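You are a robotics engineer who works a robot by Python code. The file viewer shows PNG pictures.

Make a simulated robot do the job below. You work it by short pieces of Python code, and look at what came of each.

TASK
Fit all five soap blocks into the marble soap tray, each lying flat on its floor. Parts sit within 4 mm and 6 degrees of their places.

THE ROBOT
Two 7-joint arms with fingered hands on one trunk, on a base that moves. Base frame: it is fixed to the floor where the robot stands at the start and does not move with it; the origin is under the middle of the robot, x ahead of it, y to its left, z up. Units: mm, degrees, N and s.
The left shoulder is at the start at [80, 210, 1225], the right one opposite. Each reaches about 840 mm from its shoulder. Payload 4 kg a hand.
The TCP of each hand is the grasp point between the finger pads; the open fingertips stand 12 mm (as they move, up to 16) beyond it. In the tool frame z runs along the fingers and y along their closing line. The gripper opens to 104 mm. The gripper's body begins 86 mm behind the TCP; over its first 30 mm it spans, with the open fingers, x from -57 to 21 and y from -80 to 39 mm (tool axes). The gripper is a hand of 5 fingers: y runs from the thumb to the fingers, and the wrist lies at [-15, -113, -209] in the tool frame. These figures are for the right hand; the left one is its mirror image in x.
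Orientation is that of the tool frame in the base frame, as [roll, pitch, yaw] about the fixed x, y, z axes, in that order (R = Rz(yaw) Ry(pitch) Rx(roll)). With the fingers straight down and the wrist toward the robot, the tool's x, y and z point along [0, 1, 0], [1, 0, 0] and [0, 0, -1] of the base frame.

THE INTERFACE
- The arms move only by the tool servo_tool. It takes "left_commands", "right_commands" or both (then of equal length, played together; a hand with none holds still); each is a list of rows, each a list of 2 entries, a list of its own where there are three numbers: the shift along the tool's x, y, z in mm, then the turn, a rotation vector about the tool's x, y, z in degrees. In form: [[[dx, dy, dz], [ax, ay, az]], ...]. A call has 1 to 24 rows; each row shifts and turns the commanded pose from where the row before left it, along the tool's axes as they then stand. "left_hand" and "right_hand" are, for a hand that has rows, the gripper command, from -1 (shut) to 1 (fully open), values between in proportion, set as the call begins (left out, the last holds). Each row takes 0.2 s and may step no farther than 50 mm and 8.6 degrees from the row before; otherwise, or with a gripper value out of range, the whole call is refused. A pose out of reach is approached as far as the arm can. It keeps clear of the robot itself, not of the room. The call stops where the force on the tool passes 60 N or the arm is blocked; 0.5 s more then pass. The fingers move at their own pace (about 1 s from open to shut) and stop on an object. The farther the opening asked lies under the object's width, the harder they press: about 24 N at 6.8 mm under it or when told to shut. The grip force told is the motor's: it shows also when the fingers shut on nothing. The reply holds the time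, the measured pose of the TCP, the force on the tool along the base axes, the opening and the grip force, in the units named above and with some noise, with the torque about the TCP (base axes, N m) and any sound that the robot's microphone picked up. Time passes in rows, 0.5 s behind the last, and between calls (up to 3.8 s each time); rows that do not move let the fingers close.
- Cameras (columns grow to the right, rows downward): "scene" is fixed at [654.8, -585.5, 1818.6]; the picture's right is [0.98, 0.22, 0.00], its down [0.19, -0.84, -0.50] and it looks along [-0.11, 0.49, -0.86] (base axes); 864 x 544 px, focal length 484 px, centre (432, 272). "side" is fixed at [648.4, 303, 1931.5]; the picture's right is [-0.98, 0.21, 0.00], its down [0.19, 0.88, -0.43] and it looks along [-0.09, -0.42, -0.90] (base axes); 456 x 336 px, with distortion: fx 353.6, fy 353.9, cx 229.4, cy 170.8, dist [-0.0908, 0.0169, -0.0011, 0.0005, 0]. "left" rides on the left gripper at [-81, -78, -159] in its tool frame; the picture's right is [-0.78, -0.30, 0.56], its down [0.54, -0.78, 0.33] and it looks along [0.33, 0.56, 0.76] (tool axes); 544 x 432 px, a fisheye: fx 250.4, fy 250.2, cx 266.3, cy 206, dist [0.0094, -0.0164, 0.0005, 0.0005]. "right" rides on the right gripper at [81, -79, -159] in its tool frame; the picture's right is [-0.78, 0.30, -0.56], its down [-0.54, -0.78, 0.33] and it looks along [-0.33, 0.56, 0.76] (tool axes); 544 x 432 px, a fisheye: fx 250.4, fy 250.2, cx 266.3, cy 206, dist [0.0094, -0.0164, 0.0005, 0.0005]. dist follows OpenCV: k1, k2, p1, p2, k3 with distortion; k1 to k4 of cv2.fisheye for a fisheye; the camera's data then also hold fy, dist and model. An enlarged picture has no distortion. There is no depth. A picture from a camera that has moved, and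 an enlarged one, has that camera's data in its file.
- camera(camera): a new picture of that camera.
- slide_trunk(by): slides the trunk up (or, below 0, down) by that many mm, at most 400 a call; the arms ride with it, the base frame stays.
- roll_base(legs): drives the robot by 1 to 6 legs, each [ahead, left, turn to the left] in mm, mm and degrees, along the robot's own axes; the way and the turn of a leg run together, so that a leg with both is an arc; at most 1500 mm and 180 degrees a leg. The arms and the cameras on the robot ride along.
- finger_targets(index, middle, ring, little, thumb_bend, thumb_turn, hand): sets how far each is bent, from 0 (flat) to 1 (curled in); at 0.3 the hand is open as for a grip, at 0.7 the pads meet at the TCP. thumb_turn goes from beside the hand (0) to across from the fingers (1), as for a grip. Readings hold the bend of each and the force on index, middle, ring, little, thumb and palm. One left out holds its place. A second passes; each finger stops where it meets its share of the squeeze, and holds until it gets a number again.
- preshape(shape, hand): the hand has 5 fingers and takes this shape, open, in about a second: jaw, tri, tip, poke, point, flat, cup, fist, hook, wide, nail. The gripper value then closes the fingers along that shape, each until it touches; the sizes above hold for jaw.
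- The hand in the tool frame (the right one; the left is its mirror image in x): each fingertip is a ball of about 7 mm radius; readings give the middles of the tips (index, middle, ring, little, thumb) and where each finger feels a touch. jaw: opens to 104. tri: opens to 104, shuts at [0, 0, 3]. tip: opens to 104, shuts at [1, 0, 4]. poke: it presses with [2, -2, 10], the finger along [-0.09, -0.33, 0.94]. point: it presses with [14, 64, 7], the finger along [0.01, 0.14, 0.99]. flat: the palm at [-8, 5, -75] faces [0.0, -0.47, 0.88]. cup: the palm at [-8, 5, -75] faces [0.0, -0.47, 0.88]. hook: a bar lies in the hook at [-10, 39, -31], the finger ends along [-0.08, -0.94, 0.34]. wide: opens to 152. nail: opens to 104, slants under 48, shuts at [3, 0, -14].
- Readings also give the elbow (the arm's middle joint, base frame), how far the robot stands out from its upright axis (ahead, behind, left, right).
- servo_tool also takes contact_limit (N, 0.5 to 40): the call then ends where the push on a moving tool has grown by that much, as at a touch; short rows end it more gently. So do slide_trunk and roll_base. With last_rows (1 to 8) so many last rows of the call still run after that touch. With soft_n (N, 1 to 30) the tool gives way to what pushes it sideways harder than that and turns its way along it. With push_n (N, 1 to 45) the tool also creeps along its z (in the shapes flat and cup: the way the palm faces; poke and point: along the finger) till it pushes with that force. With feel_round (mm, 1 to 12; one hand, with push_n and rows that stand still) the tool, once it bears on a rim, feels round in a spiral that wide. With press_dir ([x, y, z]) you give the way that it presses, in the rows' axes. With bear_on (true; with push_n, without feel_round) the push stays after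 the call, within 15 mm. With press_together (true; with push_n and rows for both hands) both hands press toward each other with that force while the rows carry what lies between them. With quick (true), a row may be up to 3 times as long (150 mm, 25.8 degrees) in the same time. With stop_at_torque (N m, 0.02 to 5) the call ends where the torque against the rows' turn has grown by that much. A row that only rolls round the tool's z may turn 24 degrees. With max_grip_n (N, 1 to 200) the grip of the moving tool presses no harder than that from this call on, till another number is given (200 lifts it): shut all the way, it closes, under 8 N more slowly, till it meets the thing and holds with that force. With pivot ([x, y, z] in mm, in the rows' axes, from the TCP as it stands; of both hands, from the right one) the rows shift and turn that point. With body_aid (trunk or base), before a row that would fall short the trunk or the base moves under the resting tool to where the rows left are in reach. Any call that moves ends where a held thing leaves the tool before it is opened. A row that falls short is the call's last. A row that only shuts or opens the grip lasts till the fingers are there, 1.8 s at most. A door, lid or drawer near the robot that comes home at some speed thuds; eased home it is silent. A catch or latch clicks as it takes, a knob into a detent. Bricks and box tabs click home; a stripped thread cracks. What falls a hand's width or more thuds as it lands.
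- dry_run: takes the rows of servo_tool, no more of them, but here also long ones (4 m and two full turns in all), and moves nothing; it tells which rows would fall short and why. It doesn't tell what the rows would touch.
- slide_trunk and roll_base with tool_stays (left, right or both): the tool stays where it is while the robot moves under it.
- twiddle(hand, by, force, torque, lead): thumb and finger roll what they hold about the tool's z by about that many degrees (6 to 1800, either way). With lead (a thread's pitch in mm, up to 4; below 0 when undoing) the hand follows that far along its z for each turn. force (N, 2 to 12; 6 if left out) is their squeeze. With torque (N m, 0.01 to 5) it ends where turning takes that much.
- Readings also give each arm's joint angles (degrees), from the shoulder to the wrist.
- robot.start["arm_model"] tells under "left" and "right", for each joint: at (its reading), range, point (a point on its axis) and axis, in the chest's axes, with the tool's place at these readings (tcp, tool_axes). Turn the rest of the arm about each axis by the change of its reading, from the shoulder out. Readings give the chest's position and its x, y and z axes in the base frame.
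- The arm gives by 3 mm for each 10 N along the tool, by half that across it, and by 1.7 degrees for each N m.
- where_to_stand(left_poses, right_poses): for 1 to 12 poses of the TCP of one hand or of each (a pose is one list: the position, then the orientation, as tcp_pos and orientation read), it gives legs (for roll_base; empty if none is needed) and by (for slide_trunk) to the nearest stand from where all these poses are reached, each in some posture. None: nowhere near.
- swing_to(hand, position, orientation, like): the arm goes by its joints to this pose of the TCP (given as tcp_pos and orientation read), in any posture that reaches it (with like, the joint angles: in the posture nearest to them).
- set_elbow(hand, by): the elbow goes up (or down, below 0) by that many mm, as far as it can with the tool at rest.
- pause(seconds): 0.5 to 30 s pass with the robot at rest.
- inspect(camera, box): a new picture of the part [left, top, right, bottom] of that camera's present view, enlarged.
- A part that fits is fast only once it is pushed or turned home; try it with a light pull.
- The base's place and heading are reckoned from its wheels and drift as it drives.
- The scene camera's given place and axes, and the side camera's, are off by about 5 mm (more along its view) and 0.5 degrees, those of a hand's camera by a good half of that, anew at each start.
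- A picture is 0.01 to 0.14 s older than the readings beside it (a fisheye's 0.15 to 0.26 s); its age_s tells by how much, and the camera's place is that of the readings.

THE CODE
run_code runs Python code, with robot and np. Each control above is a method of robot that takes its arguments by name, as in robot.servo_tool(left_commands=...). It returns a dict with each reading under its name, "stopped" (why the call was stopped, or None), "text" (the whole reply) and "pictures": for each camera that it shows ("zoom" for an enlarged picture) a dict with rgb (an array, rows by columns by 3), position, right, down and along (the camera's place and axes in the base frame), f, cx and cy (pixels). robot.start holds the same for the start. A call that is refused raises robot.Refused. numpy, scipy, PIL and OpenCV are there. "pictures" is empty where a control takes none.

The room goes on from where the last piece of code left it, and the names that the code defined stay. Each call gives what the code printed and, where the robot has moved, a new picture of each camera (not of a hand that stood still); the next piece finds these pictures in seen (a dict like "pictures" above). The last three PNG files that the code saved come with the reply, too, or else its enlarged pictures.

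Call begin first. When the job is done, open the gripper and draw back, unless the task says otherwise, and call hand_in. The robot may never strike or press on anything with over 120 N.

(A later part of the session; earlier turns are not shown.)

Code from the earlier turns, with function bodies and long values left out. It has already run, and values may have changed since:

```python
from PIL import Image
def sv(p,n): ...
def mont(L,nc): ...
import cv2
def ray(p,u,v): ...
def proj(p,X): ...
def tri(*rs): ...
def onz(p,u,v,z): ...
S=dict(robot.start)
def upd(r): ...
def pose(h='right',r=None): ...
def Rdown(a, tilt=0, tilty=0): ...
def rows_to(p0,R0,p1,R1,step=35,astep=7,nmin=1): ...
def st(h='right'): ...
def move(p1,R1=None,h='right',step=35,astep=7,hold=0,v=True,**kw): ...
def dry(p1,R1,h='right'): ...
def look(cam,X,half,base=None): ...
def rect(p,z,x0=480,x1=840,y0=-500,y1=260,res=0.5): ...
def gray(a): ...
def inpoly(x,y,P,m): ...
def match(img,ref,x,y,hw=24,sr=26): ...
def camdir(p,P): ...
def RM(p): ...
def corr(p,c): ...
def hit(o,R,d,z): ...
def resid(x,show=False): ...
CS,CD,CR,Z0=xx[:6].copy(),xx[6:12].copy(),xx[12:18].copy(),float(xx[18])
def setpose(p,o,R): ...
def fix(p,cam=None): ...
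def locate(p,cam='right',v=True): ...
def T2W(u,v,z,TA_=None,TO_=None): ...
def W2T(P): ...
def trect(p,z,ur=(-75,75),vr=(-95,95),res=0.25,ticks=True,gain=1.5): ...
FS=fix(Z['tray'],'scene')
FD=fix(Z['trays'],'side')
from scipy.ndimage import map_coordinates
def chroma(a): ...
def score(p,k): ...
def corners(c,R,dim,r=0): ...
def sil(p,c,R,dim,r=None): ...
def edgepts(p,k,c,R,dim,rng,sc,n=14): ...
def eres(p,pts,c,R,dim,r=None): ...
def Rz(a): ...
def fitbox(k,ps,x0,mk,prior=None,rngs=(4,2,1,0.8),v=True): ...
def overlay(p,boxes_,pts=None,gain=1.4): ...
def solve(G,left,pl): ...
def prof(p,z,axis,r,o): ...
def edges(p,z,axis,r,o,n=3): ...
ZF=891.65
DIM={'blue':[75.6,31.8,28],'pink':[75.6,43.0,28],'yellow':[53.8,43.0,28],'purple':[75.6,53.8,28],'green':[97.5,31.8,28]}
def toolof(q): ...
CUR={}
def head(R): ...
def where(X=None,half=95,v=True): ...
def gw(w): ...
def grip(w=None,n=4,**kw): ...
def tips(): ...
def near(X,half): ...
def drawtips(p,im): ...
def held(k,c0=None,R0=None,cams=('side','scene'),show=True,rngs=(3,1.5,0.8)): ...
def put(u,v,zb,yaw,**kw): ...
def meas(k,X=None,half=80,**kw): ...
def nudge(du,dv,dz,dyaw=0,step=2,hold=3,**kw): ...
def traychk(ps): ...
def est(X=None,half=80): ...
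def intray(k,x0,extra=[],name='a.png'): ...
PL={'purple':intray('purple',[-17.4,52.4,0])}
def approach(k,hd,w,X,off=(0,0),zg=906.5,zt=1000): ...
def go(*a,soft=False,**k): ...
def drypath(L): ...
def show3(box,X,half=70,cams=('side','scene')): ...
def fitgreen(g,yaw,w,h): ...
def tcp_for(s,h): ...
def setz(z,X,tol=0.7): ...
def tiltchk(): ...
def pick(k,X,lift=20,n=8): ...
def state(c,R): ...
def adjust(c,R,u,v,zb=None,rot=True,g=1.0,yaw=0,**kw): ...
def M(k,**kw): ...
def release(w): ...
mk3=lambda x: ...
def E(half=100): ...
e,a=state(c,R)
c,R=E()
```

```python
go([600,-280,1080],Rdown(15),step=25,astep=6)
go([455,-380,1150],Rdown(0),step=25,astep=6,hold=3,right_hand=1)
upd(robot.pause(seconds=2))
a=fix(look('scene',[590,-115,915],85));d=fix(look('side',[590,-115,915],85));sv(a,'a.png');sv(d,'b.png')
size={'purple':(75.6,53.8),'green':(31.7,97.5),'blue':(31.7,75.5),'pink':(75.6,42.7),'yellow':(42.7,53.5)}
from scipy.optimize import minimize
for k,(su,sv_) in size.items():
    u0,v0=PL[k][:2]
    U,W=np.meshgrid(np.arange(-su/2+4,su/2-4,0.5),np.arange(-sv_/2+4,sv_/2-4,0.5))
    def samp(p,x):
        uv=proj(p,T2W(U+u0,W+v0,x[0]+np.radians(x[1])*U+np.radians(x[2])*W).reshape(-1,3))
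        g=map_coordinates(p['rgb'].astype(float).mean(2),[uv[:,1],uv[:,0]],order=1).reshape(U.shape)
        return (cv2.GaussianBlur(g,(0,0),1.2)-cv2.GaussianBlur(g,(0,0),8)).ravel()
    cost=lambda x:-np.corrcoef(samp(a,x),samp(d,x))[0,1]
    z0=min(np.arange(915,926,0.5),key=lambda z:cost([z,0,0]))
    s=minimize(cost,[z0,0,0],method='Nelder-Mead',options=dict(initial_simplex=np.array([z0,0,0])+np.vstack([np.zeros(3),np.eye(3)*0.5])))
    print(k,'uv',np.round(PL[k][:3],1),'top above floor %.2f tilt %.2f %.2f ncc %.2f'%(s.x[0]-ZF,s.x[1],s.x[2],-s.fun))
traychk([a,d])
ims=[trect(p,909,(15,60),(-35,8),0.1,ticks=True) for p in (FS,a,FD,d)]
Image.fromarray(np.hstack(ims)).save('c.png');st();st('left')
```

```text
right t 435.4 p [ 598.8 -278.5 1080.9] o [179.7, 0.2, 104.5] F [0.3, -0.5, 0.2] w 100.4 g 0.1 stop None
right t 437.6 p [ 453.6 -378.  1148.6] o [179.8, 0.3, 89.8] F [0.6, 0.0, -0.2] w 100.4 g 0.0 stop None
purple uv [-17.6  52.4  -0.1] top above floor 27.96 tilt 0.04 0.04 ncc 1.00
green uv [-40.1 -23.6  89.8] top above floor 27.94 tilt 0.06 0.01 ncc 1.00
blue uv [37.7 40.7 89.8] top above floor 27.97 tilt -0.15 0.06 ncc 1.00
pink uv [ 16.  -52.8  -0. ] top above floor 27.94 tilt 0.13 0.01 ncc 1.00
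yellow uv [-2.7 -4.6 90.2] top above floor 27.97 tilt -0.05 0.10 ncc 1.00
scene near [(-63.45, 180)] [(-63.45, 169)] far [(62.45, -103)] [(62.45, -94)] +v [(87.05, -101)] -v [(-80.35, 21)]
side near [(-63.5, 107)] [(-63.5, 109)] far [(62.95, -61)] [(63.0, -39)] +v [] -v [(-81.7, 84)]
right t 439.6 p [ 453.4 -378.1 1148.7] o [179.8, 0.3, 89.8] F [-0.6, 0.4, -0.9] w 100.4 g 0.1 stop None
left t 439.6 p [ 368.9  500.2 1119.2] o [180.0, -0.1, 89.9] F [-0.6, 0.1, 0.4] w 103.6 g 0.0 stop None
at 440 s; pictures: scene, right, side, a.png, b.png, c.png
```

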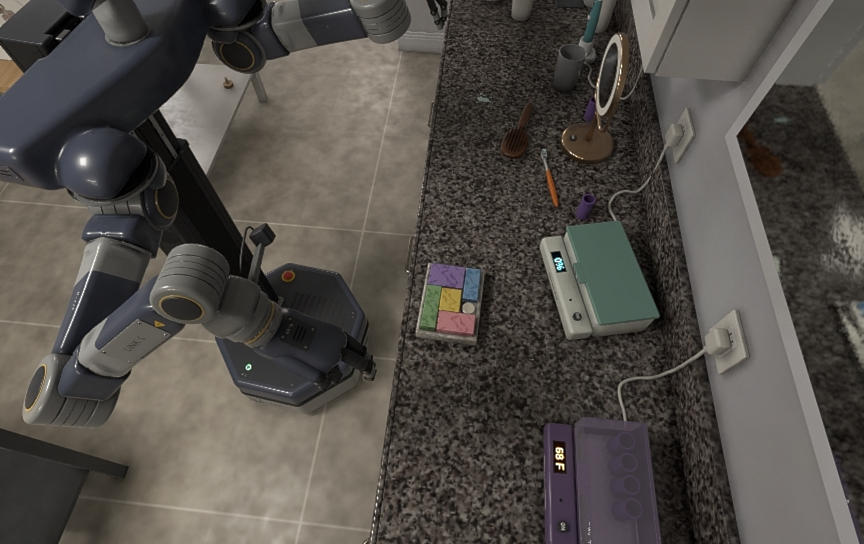

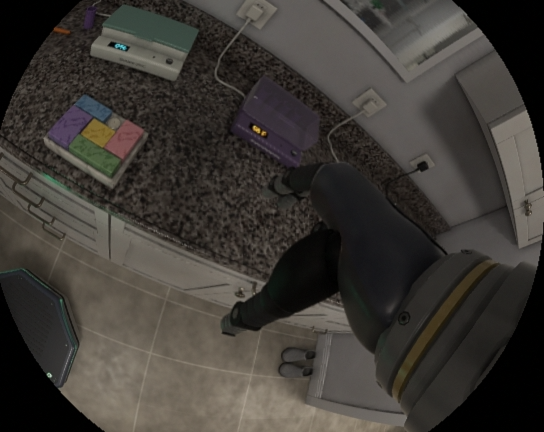

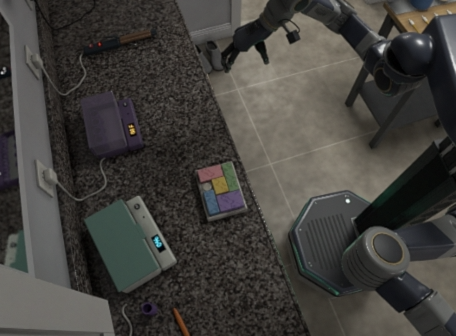

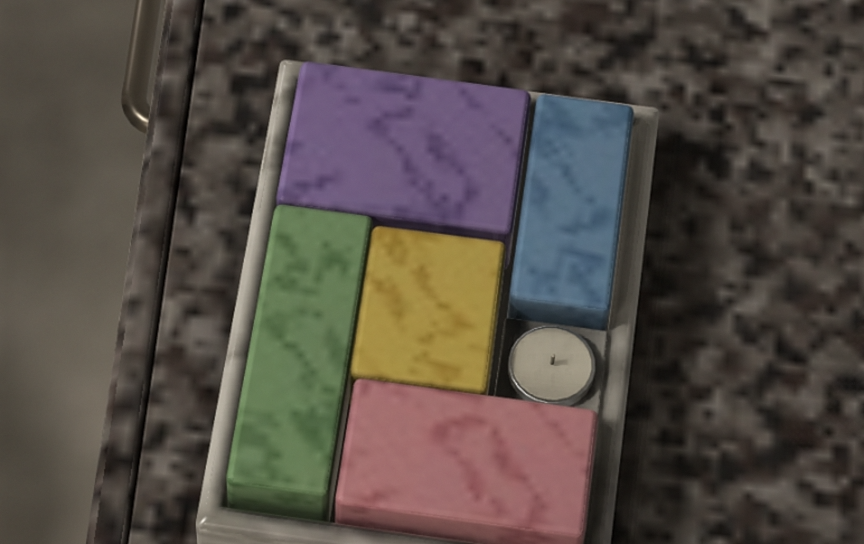

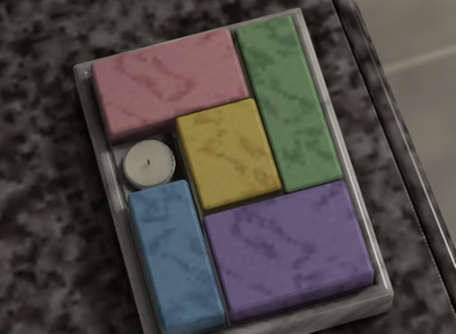

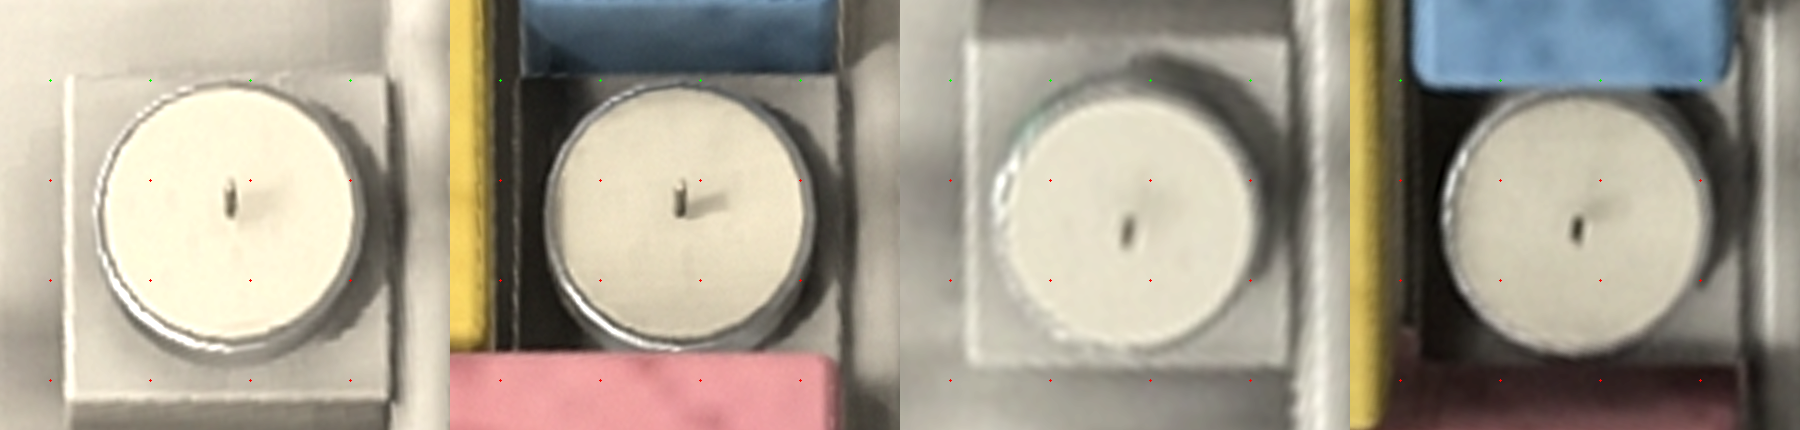

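Request:
hand_in()

```text
Handed in.
```

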